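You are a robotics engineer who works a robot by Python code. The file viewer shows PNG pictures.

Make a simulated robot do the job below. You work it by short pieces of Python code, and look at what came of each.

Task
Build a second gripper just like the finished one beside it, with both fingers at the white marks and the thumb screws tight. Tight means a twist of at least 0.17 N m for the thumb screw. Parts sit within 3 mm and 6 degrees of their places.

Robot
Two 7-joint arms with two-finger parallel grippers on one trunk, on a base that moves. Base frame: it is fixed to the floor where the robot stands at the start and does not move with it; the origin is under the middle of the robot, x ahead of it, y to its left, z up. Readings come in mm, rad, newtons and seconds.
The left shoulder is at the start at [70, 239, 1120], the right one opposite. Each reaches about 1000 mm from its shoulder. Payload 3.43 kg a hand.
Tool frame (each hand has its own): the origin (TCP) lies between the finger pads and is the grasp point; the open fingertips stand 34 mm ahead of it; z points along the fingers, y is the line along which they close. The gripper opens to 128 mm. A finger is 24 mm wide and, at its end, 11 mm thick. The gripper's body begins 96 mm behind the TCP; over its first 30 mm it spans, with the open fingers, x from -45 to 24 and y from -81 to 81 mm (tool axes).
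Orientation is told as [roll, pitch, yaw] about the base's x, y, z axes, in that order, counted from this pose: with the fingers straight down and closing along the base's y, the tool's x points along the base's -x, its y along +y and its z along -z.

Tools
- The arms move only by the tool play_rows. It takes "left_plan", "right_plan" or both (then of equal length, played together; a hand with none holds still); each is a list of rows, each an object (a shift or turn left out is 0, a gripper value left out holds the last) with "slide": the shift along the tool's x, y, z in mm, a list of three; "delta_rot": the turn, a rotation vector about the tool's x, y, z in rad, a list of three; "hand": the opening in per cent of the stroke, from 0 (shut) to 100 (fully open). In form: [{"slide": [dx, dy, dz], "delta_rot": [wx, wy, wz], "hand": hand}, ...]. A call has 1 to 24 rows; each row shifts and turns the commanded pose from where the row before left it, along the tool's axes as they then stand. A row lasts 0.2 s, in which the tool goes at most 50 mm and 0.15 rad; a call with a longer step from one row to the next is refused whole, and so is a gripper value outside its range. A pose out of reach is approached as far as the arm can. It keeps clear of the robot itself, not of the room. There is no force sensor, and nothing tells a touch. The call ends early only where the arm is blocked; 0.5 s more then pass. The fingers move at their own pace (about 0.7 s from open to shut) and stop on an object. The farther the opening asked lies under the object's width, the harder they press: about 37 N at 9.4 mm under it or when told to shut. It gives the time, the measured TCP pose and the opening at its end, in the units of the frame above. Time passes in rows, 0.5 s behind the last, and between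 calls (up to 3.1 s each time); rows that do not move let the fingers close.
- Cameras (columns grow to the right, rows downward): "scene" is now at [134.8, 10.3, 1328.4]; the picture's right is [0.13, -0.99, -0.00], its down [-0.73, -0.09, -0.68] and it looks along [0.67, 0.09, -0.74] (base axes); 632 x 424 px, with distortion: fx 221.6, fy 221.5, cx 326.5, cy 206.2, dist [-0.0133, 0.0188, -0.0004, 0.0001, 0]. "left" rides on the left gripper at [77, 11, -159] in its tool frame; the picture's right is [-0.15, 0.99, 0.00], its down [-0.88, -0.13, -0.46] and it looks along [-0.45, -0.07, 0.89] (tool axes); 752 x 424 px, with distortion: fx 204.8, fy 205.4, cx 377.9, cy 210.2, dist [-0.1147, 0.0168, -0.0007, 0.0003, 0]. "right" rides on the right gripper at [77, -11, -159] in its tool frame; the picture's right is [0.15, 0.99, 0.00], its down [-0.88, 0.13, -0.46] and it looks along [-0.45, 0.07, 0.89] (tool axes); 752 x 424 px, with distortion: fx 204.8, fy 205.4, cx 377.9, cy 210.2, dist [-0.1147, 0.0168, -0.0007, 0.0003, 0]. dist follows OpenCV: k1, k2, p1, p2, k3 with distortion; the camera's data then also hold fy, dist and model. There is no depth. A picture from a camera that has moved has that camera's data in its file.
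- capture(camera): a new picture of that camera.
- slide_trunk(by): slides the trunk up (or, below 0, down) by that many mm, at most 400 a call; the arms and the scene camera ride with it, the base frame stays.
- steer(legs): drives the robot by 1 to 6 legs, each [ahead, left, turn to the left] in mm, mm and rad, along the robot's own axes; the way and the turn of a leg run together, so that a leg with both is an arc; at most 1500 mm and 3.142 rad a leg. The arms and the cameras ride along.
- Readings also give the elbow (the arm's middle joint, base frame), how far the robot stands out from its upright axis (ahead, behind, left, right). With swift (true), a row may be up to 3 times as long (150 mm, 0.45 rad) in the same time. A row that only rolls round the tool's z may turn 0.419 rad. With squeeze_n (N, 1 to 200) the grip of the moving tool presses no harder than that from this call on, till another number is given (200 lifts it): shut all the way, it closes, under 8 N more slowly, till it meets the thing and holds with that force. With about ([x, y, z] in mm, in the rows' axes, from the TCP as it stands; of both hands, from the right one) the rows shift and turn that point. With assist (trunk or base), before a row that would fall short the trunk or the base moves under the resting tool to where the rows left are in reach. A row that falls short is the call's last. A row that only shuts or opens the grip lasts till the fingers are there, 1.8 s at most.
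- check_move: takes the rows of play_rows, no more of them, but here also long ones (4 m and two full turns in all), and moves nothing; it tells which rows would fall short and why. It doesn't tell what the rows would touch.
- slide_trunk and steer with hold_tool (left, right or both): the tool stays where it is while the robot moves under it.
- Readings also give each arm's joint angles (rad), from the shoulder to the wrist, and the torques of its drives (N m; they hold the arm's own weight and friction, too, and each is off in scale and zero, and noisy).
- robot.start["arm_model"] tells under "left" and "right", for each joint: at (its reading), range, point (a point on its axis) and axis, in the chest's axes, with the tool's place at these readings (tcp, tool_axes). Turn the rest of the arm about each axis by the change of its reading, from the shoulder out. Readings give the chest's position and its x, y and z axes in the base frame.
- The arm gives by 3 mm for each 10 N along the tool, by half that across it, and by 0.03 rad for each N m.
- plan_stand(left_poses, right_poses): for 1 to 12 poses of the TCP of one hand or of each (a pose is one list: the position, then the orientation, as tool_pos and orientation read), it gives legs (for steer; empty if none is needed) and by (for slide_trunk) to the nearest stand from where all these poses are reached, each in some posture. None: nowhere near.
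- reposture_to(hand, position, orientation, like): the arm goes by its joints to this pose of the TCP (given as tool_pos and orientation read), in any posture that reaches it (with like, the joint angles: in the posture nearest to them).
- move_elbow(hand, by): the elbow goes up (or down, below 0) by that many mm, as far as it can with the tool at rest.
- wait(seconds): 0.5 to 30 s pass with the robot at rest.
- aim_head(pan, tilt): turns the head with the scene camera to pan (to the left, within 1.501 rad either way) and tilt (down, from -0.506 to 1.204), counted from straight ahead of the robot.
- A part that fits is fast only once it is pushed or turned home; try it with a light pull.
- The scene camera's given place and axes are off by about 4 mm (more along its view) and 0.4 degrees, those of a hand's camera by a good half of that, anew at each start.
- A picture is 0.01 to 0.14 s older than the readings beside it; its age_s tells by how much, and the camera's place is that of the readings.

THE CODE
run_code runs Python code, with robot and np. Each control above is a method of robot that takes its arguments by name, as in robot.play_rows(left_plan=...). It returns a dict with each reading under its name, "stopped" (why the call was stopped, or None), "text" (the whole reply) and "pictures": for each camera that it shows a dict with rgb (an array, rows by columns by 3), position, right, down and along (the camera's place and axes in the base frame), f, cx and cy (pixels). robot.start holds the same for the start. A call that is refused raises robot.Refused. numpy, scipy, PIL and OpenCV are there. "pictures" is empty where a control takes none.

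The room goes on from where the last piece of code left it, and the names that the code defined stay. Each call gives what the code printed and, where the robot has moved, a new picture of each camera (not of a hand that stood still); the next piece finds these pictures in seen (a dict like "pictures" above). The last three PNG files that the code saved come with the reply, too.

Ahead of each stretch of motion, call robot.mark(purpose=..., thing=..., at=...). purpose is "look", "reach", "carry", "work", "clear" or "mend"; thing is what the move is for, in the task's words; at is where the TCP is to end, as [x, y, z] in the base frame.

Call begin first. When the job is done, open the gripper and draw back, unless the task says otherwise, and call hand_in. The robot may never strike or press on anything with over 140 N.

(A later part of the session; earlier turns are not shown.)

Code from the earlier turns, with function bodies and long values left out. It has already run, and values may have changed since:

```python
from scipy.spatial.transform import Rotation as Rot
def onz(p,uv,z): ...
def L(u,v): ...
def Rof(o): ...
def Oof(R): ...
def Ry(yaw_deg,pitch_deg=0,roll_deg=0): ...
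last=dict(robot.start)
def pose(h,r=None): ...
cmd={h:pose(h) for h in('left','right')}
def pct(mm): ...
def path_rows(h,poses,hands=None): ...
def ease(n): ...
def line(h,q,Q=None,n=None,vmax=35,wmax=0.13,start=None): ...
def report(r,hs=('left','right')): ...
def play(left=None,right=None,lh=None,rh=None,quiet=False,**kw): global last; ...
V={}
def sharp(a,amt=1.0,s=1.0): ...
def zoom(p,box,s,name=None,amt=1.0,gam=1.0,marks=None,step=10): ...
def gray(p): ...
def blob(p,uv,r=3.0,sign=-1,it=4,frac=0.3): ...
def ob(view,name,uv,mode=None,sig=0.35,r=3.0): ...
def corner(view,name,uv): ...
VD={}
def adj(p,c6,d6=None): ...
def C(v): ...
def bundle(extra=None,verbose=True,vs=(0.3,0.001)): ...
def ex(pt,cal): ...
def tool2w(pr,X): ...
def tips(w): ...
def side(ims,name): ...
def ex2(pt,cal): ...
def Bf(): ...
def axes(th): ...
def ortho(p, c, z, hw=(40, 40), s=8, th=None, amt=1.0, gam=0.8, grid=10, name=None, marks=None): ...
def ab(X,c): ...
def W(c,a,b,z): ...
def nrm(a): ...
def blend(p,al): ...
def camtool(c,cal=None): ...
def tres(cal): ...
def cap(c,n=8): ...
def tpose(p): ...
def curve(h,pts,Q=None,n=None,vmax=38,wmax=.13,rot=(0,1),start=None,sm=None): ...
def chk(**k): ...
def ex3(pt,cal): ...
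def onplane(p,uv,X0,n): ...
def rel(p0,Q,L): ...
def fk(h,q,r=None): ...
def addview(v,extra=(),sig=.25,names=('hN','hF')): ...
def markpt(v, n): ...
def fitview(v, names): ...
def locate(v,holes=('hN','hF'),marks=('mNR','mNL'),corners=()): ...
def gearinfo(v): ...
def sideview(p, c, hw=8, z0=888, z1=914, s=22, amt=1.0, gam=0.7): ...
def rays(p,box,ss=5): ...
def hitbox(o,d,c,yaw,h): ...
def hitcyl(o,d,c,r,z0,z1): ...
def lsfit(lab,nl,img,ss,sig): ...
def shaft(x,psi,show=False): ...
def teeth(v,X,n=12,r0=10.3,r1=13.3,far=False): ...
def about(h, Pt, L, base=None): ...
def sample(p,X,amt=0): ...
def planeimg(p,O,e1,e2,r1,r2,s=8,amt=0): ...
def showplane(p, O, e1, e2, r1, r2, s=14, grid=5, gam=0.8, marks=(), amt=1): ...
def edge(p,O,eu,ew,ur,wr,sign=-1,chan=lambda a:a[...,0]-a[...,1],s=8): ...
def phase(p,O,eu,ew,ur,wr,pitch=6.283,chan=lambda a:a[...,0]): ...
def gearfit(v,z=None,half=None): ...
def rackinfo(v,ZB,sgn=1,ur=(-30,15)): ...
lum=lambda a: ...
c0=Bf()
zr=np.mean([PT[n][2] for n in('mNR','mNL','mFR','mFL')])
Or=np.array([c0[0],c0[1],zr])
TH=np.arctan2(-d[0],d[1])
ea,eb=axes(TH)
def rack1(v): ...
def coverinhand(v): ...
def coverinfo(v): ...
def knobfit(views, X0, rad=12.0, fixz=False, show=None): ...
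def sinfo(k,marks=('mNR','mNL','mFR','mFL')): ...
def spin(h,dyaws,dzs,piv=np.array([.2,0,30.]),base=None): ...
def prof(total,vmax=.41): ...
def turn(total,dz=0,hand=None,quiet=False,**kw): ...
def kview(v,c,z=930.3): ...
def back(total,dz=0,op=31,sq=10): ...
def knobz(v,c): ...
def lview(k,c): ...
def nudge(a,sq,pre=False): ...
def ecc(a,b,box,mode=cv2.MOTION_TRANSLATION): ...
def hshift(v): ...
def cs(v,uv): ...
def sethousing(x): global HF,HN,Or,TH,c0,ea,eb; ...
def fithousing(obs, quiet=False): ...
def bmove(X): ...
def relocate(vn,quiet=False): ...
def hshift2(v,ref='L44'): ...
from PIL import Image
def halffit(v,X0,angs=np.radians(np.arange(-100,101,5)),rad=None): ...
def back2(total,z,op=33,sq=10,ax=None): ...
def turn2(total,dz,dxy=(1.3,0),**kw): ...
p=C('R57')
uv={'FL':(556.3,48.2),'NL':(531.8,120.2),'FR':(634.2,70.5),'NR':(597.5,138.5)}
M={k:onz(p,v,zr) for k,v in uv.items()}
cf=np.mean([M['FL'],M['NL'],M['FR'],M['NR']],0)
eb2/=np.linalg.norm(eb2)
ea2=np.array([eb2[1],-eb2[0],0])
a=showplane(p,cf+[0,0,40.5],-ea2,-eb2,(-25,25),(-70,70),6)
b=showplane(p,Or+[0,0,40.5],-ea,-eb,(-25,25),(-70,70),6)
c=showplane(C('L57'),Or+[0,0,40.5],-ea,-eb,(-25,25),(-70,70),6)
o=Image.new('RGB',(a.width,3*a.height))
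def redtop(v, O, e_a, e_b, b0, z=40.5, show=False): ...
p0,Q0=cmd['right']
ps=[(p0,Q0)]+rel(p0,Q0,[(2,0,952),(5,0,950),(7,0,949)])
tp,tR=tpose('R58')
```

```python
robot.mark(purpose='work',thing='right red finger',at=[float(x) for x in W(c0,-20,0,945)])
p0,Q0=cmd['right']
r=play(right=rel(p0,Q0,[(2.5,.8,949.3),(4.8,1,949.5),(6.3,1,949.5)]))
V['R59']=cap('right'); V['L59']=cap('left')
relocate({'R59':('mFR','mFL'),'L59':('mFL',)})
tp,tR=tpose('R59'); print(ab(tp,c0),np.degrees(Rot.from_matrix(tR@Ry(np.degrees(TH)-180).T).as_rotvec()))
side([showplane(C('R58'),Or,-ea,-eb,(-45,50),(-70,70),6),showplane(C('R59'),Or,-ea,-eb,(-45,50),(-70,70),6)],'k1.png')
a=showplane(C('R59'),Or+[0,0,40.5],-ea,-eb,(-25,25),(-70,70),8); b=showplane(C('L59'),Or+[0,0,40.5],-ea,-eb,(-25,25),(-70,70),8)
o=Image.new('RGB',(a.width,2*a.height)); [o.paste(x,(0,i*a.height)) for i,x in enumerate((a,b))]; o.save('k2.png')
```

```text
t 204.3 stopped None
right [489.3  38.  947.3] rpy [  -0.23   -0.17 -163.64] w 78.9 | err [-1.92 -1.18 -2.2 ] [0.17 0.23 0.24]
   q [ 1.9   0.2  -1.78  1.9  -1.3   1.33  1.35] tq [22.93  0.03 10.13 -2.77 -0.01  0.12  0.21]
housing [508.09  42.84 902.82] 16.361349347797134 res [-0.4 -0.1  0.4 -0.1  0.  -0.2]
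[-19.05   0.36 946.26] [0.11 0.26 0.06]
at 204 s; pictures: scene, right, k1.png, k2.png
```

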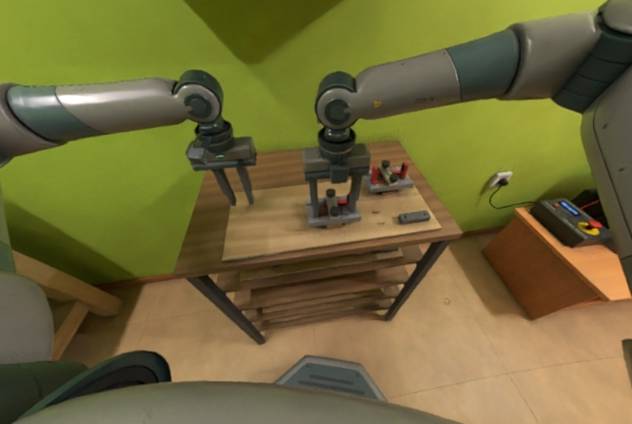

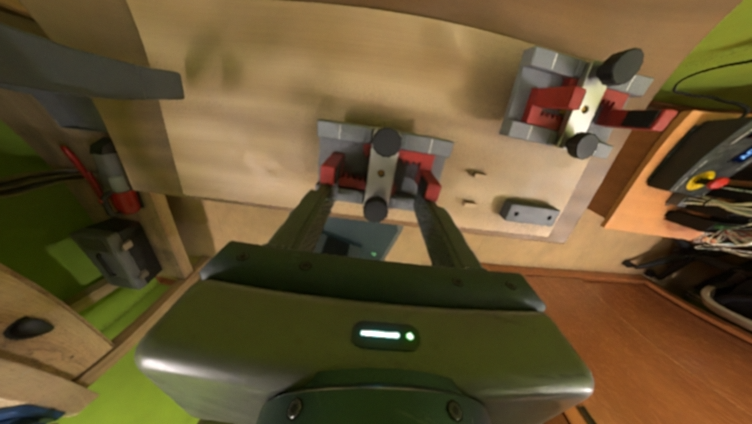

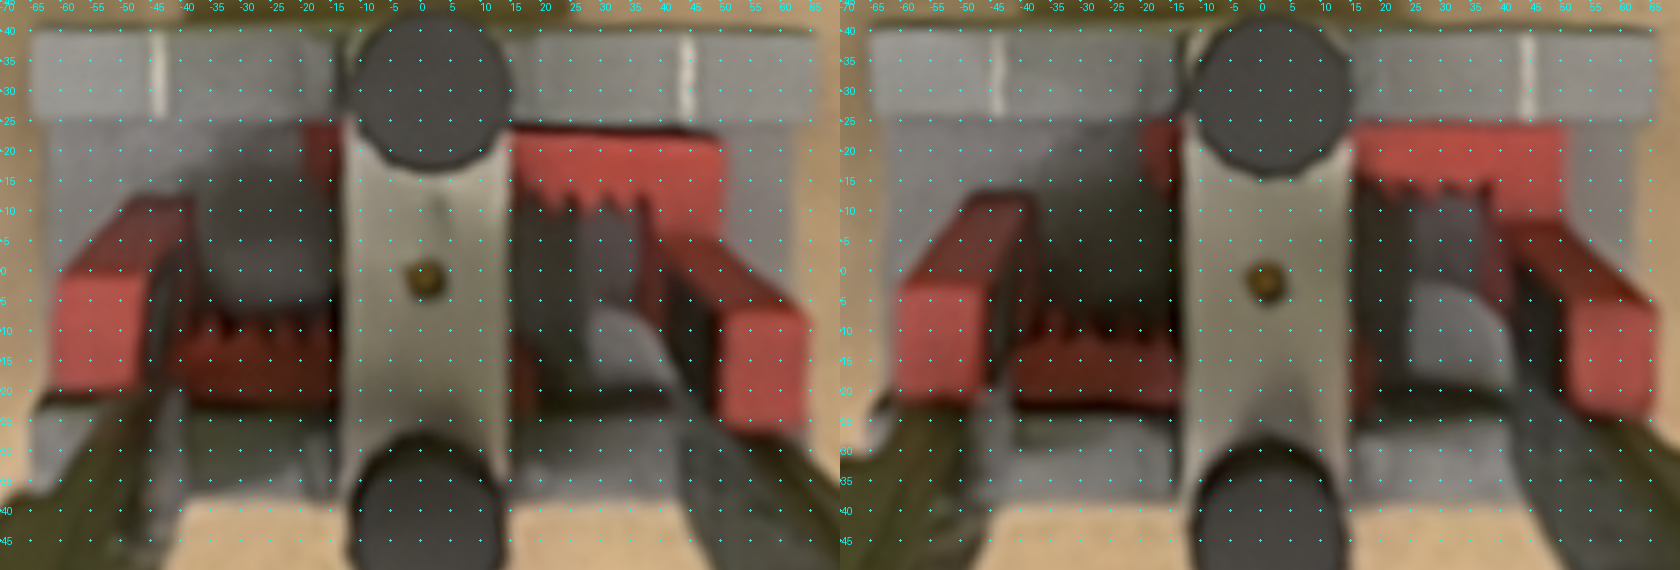

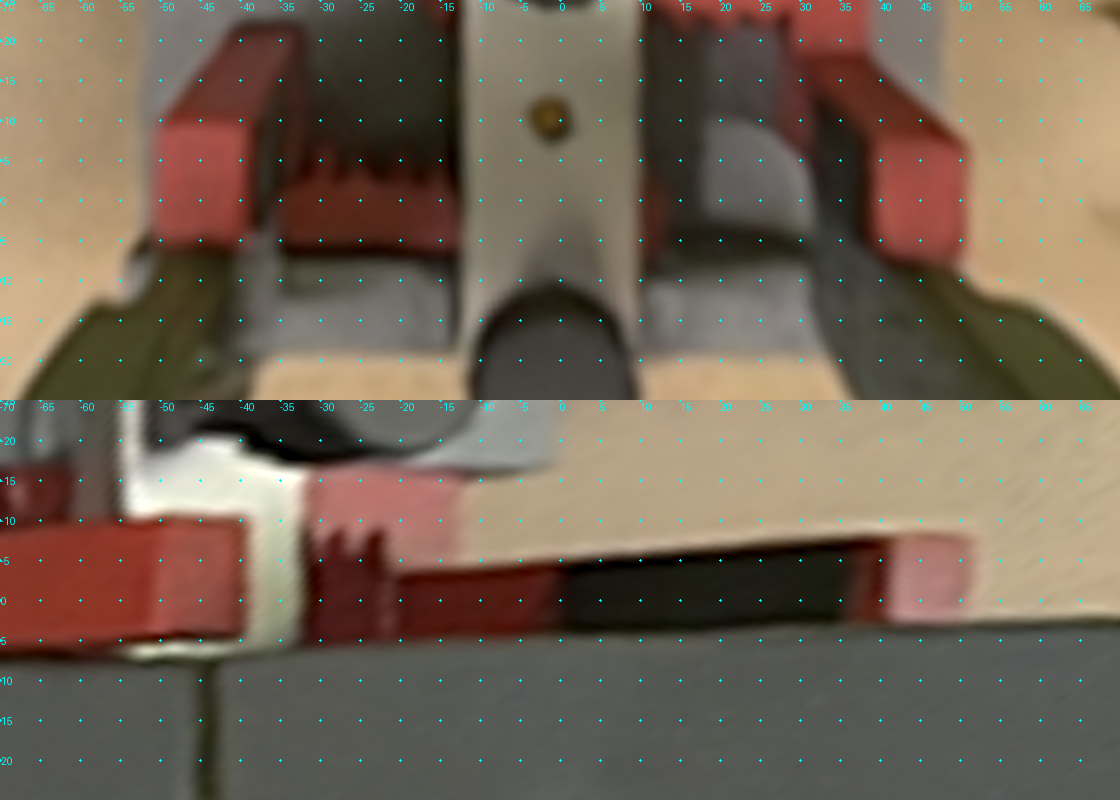

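```python
robot.mark(purpose='reach',thing='left red finger',at=[float(x) for x in W(c0,25,0,946)])
p0,Q0=cmd['right']
ps=curve('right',[p0-3*ea+[0,0,6],p0-4*ea+[0,0,47],p0+49*ea+[0,0,47],p0+48*ea+[0,0,14],p0+44.5*ea],None,n=12)
e=np.array([-19.05,.36,946.26])-ab(p0,c0)
for p,Q in ps: print(ab(p,c0)+e)
r=play(right=ps)
V['R60']=cap('right'); V['L60']=cap('left')
relocate({'R60':('mNR','mNL'),'L60':('mNL',)})
tp,tR=tpose('R60'); print(ab(tp,c0),np.degrees(Rot.from_matrix(tR@Ry(np.degrees(TH)-180).T).as_rotvec()))
side([showplane(C('R60'),Or,-ea,-eb,(-45,50),(-70,70),6),showplane(C('L60'),Or,-ea,-eb,(-45,50),(-70,70),6)],'k1.png')
a=showplane(C('R60'),Or+[0,0,40.5],-ea,-eb,(-25,25),(-70,70),8); b=showplane(C('L60'),Or+[0,0,40.5],-ea,-eb,(-25,25),(-70,70),8)
o=Image.new('RGB',(a.width,2*a.height)); [o.paste(x,(0,i*a.height)) for i,x in enumerate((a,b))]; o.save('k2.png')
```

```text
[-20.17   0.36 949.32]
[-21.47   0.36 956.25]
[-22.33   0.36 966.66]
[-21.77   0.36 979.81]
[-11.96   0.36 990.68]
[  3.91   0.36 993.26]
[ 19.84   0.36 990.82]
[ 29.28   0.36 979.92]
[ 28.85   0.36 966.73]
[ 27.53   0.36 956.37]
[ 26.2    0.36 949.44]
[ 25.45   0.36 946.26]
t 207.1 stopped None
right [532.3  49.4 946.5] rpy [  -0.06    0.06 -163.58] w 78.9 | err [-1.62 -2.31 -3.  ] [ 0.07 -0.04  0.3 ]
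   q [ 1.89  0.17 -1.8   1.75 -1.29  1.35  1.23] tq [24.62  0.75 10.56 -2.83  0.04  0.12  0.21]
housing [508.72  44.37 902.82] 18.342214512372752 res [ 0.3  0.1 -0.2 -0.4 -0.  -0.2]
[ 25.35  -3.05 945.33] [ 0.11 -0.12 -1.88]
at 207 s; pictures: scene, right, k1.png, k2.png
```

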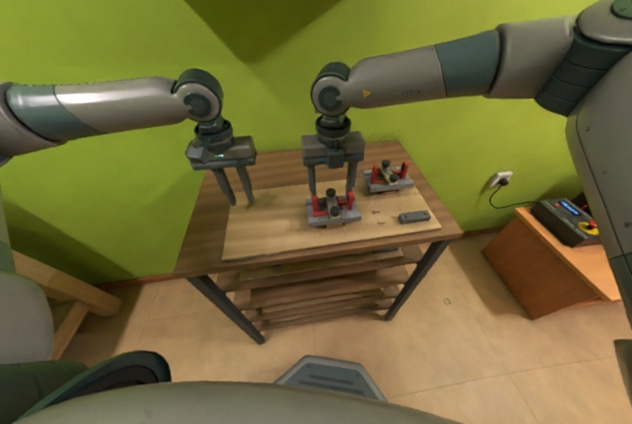

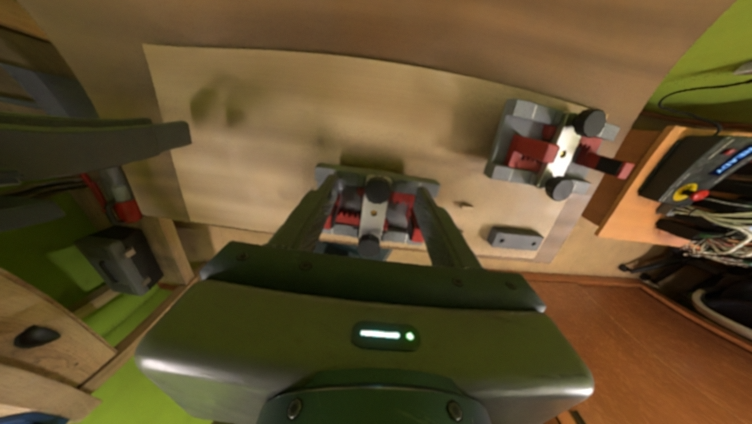

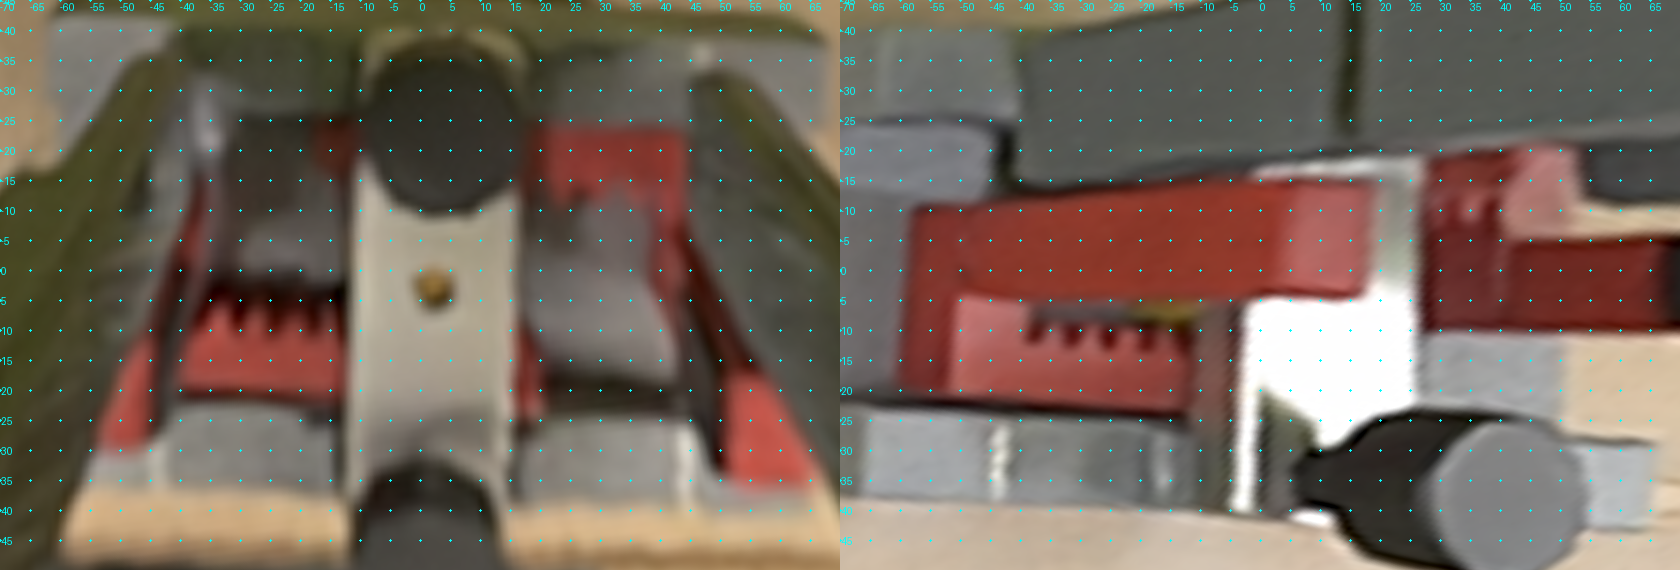

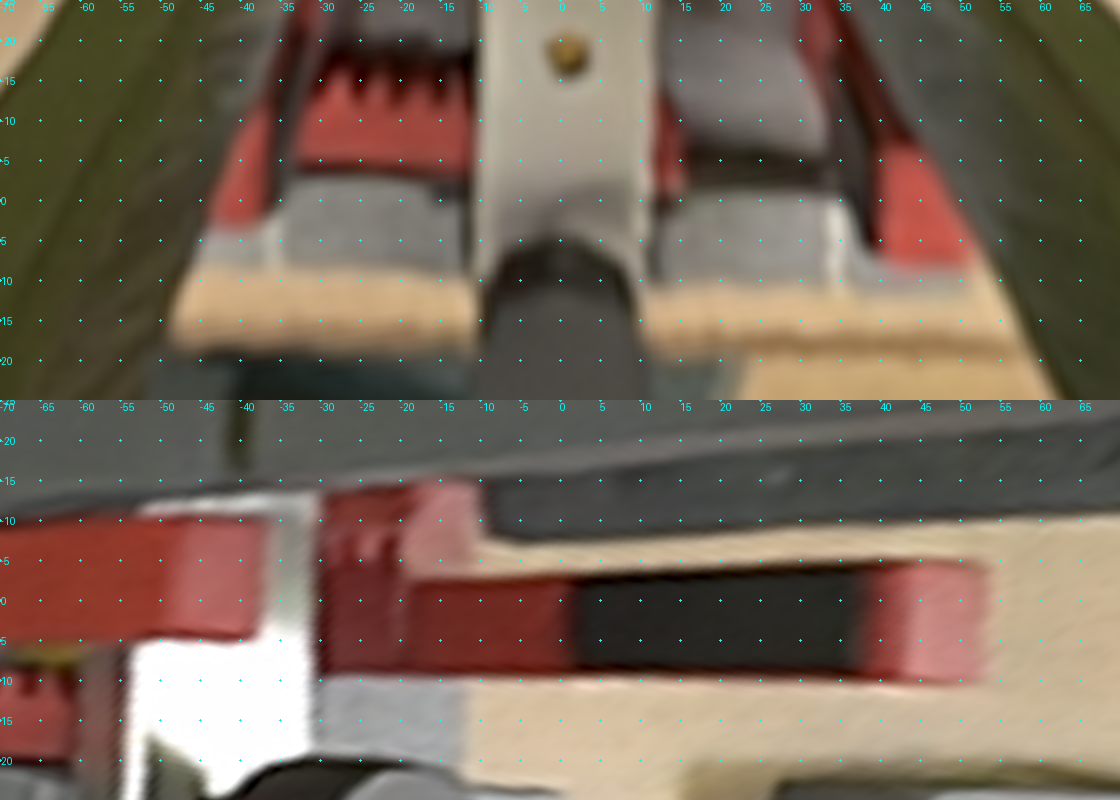

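```python
sethousing(np.array([508.3,42.8,np.radians(16.2)]))
VD.pop('R60',None); VD['L60']=VD['L59'].copy()
hshift2('L60','L57')
tp,tR=tpose('R60'); print(ab(tp,c0),ab(last['right_tool_pos'],c0),np.degrees(Rot.from_matrix(tR@Ry(np.degrees(TH)-180).T).as_rotvec()))
side([showplane(C('R60'),Or,-ea,-eb,(-45,50),(-70,70),6),showplane(C('L60'),Or,-ea,-eb,(-45,50),(-70,70),6)],'k1.png')
a=showplane(C('L59'),Or+[0,0,40.5],-ea,-eb,(-25,25),(-70,70),8); b=showplane(C('L60'),Or+[0,0,40.5],-ea,-eb,(-25,25),(-70,70),8)
o=Image.new('RGB',(a.width,2*a.height)); [o.paste(x,(0,i*a.height)) for i,x in enumerate((a,b))]; o.save('k2.png')
print('left',redtop('L60',Or,ea,eb,45),'right',redtop('L60',Or,ea,eb,-45))
```

```text
L60 NL [ 0.45 -0.23] FL [ 0.91 -0.17] NR [nan nan] board corner [ 0.42 -0.03]
[ 24.53  -0.62 946.05] [ 24.89  -0.36 946.5 ] [ 0.1  -0.03  0.27]
left [-5.53 12.05  3.26] right [-7.62 12.83  2.6 ]
at 207 s; pictures: k1.png, k2.png
```

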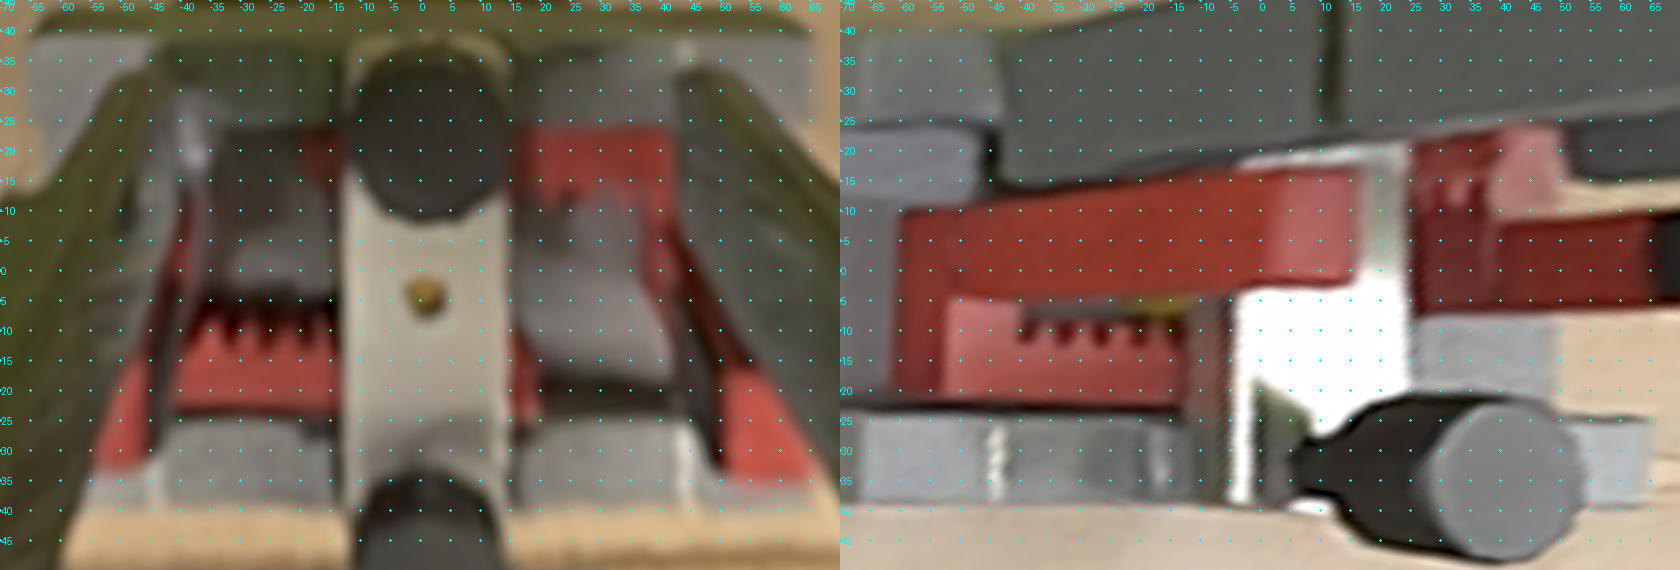

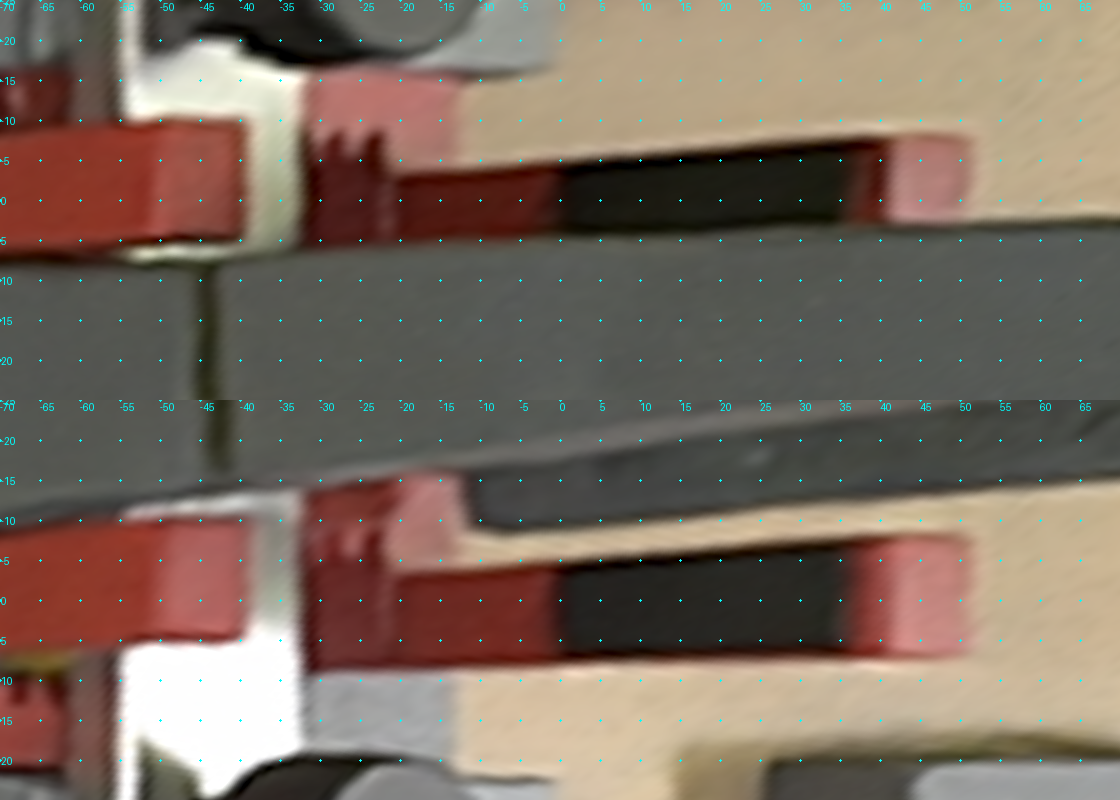

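```python
robot.mark(purpose='work',thing='left red finger',at=[float(x) for x in W(c0,19.8,0,946)])
p0,Q0=cmd['right']; z=p0[2]
r=play(right=rel(p0,Q0,[(-2,0,z),(-3.7,0,z),(-4.8,0,z)]))
V['R61']=cap('right'); V['L61']=cap('left'); VD['L61']=VD['L59'].copy(); hshift2('L61','L60')
tp,tR=tpose('R61'); print(ab(tp,c0),ab(last['right_tool_pos'],c0))
side([showplane(C('R61'),Or,-ea,-eb,(-45,50),(-70,70),6),showplane(C('L61'),Or,-ea,-eb,(-45,50),(-70,70),6)],'k1.png')
a=showplane(C('L60'),Or+[0,0,40.5],-ea,-eb,(-25,25),(-70,70),8); b=showplane(C('L61'),Or+[0,0,40.5],-ea,-eb,(-25,25),(-70,70),8)
o=Image.new('RGB',(a.width,2*a.height)); [o.paste(x,(0,i*a.height)) for i,x in enumerate((a,b))]; o.save('k2.png')
```

```text
t 208.1 stopped None
right [528.3  48.2 946.6] rpy [  -0.06    0.06 -163.58] w 78.9 | err [-1.01 -2.17 -2.9 ] [ 0.07 -0.04  0.3 ]
   q [ 1.89  0.17 -1.8   1.77 -1.29  1.35  1.24] tq [24.66  0.03  9.73 -2.46  0.04  0.22  0.33]
L61 NL [-0.2 -0.2] FL [ 0.23 -0.48] NR [-0.12 -0.09] board corner [-0.03 -0.06]
[ 20.18   0.46 946.18] [ 20.71  -0.39 946.6 ]
at 208 s; pictures: scene, right, k1.png, k2.png
```

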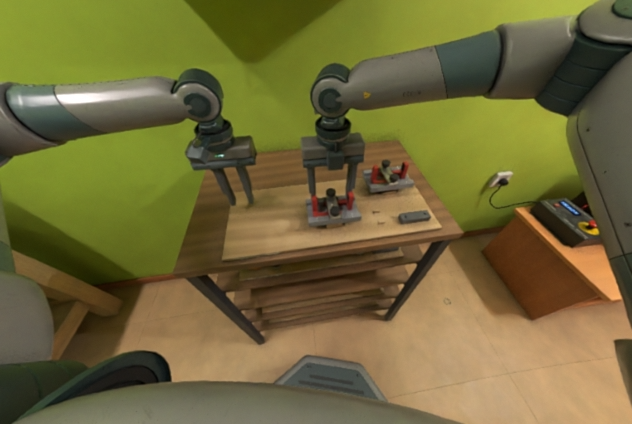

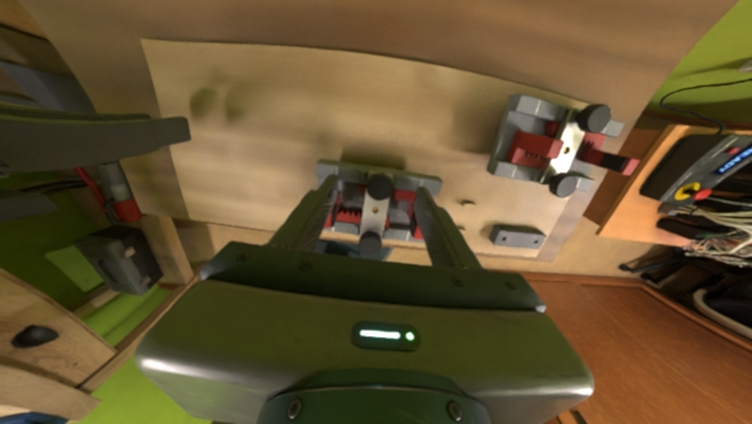

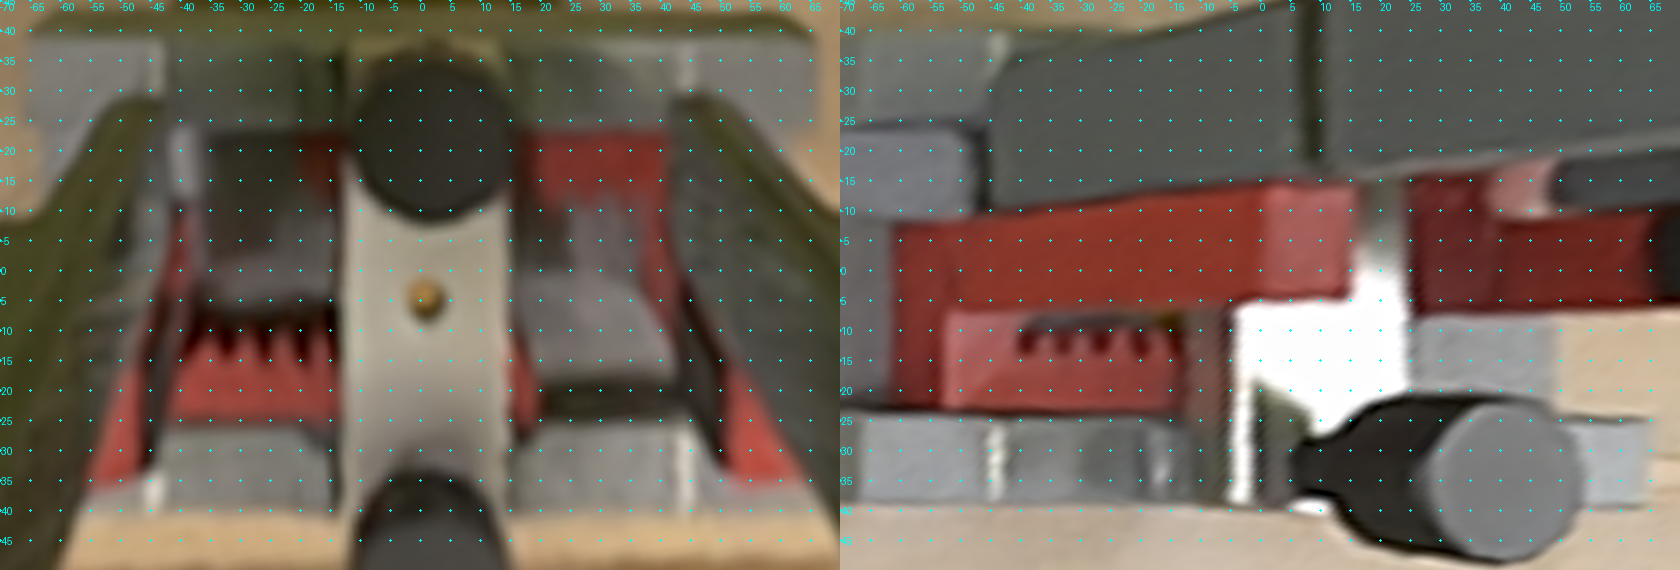

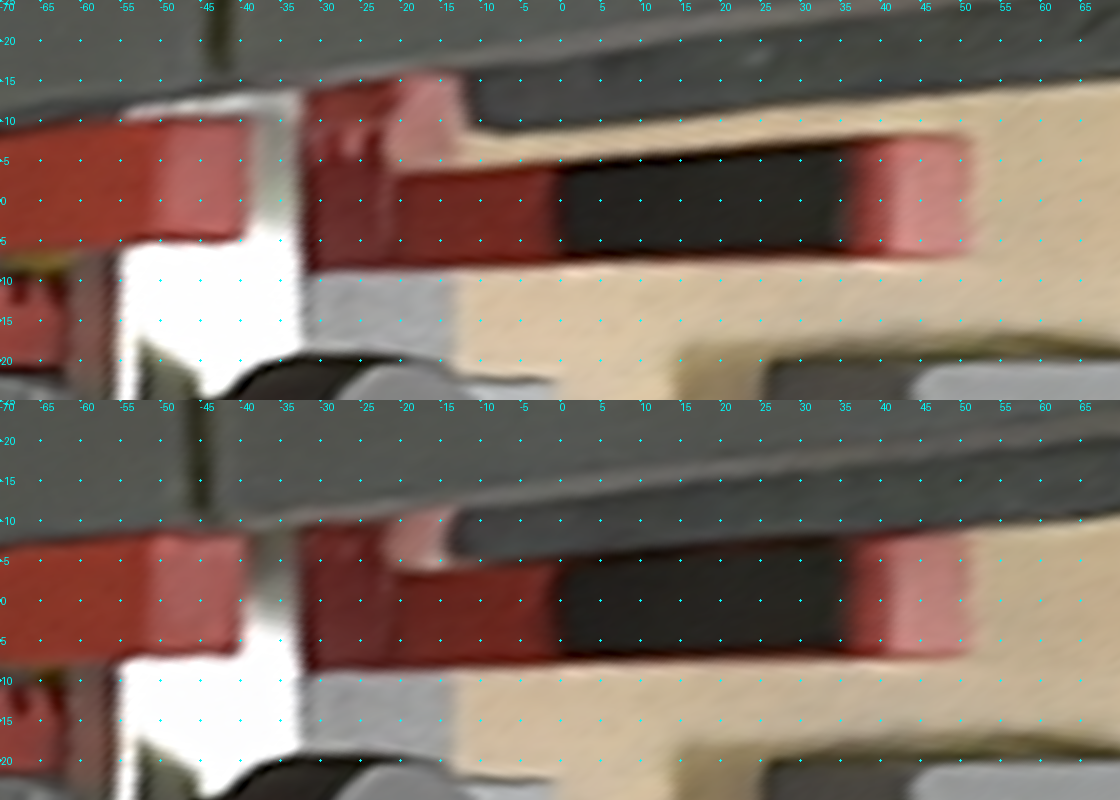

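```python
p0,Q0=cmd['right']; end=W(c0,-75,-15,1050)
robot.mark(purpose='clear',thing='the built gripper',at=[float(x) for x in end])
ps=curve('right',[p0+5*ea+[0,0,3],p0+6*ea+[0,0,40],p0+5*ea+[0,0,90],end],None,n=11)
for p,Q in ps: print(ab(p,c0))
r=play(right=ps)
V['R62']=cap('right'); V['L62']=cap('left'); V['S62']=cap('scene')
relocate({'R62':('mNR','mNL','mFR','mFL'),'L62':('mNR','mNL','mFL')})
side([showplane(C('R62'),Or,-ea,-eb,(-50,50),(-70,70),6),showplane(C('L62'),Or,-ea,-eb,(-50,50),(-70,70),6)],'k1.png')
a=showplane(C('R62'),Or+[0,0,40.5],-ea,-eb,(-25,25),(-70,70),8); b=showplane(C('L62'),Or+[0,0,40.5],-ea,-eb,(-25,25),(-70,70),8)
o=Image.new('RGB',(a.width,2*a.height)); [o.paste(x,(0,i*a.height)) for i,x in enumerate((a,b))]; o.save('k2.png')
side([zoom(C('S62'),(210,130,470,270),3.2,gam=.9,step=20),zoom(C('S0'),(210,130,470,270),3.2,gam=.9,step=20)],'k3.png')
```

```text
[ 25.29   1.41 953.65]
[ 27.46   1.41 964.82]
[ 27.98   1.41 981.66]
[  27.97    1.41 1002.75]
[  22.52    0.6  1024.91]
[   1.     -2.83 1036.16]
[ -21.7    -6.46 1042.17]
[ -42.2    -9.74 1045.86]
[ -58.68  -12.38 1048.15]
[ -69.88  -14.18 1049.46]
[ -75.  -15. 1050.]
t 210.7 stopped None
right [ 440.8    6.4 1046. ] rpy [  -0.06    0.17 -163.58] w 78.9 | err [ 0.34 -1.07 -4.  ] [ 0.1  -0.15  0.3 ]
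   q [ 2.08  0.29 -1.67  2.02 -1.11  1.41  1.38] tq [20.32  0.21  9.43 -3.5   0.24  0.14  0.28]
housing [508.27  44.63 902.82] 15.528429116208942 res [-0.3  0.8  0.  -0.4 -0.2  0.3  0.4 -0.8  4.6  0.9 -0.4 -0.9 -0.5 -0.1]
at 211 s; pictures: scene, right, k1.png, k2.png, k3.png
```

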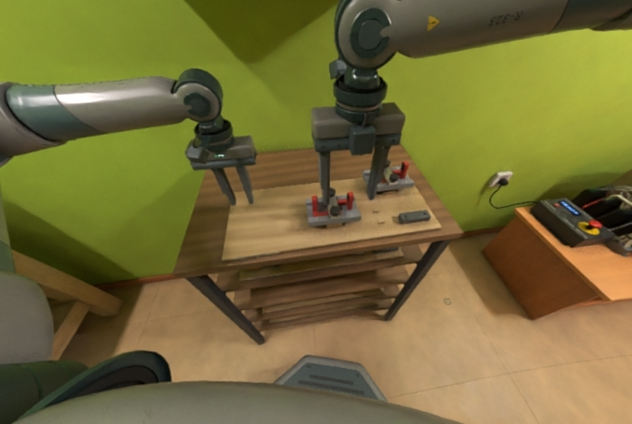

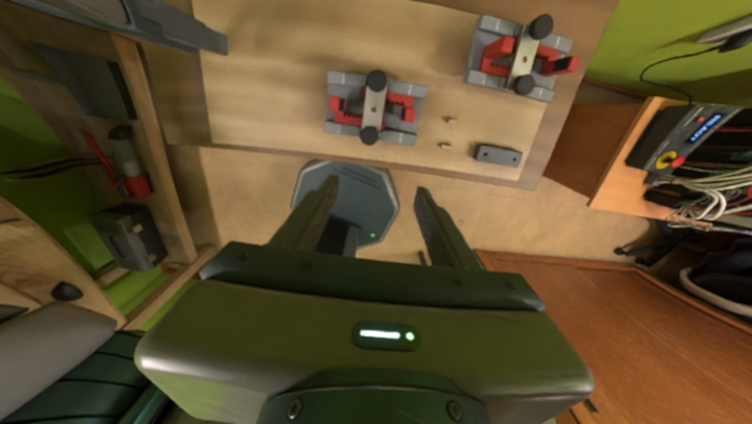

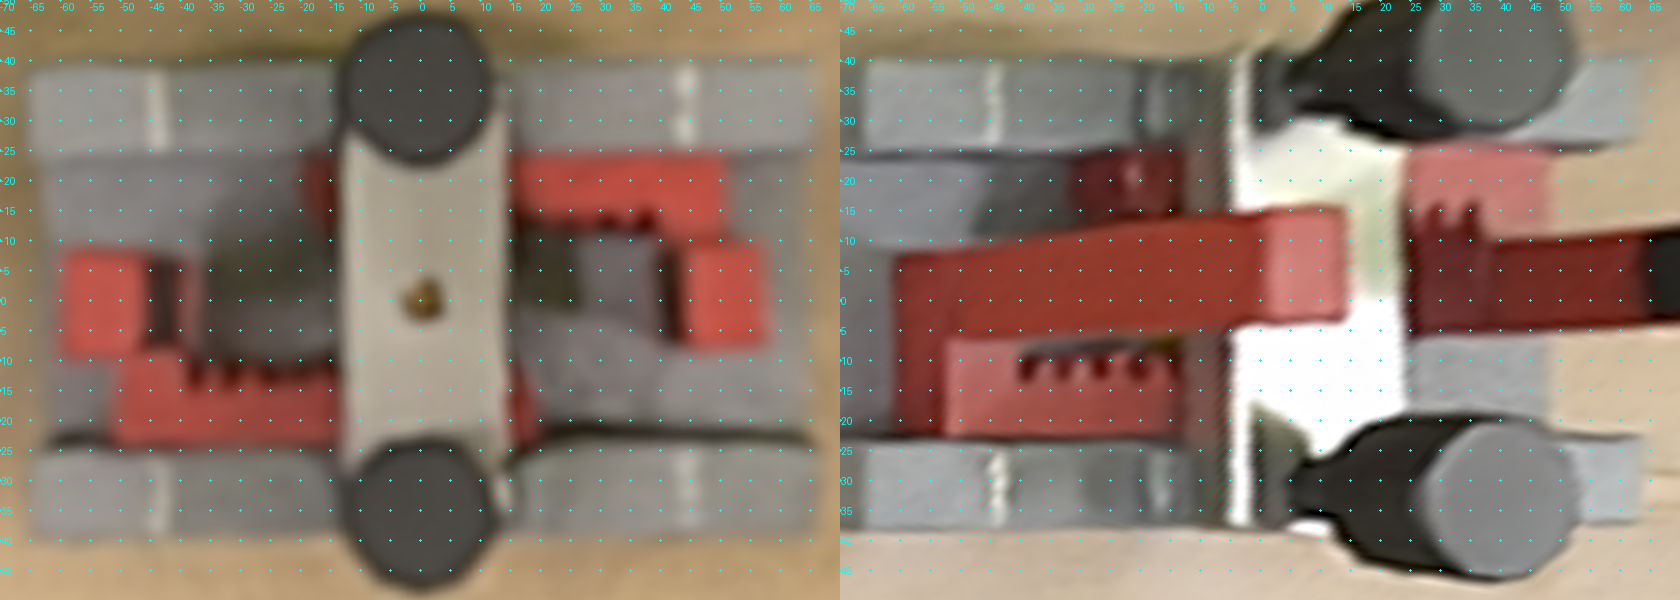

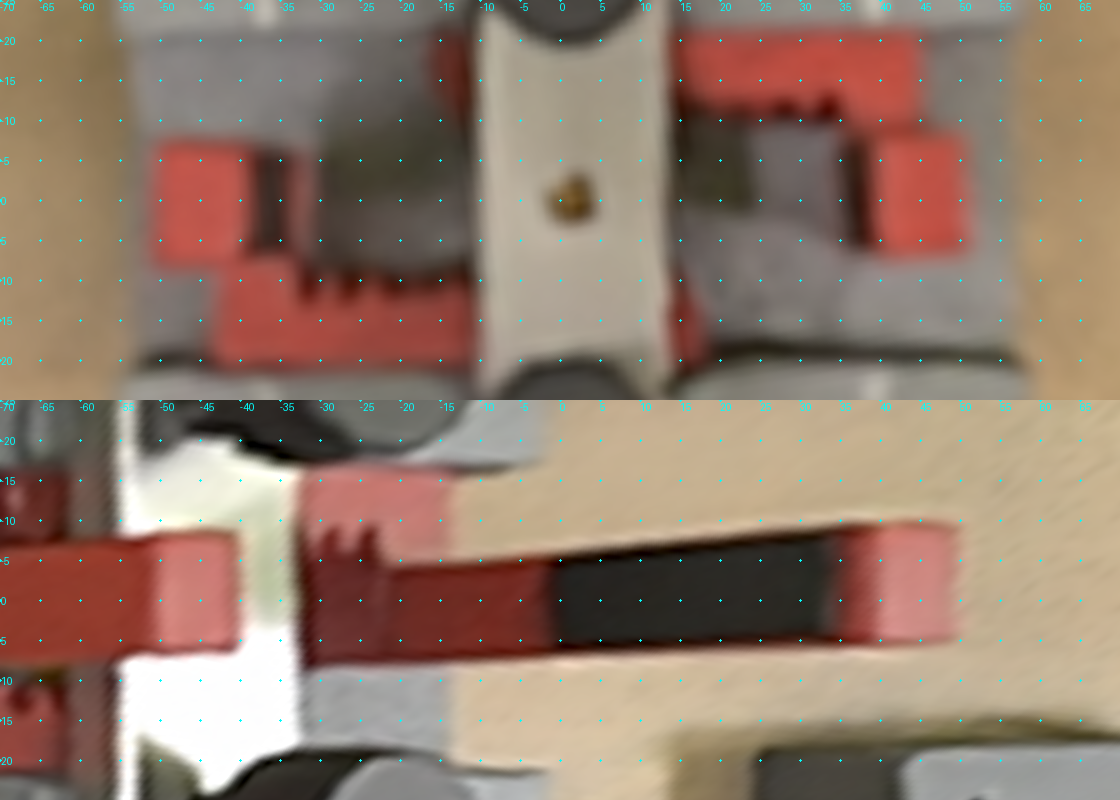

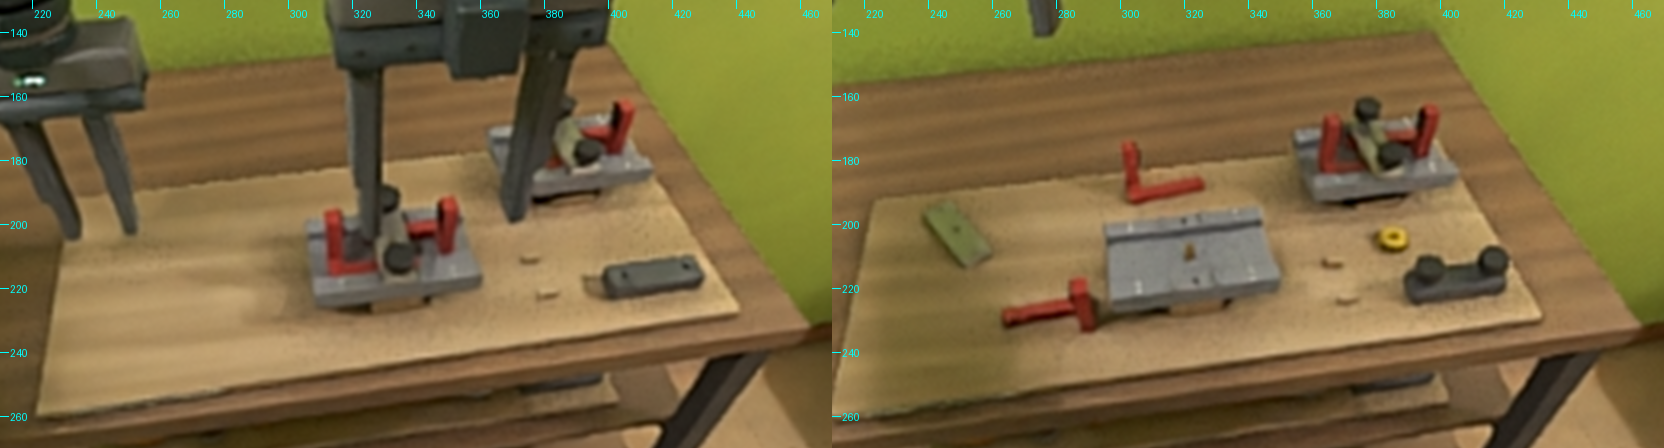

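Request:
hand_in()

```text
Handed in.
```

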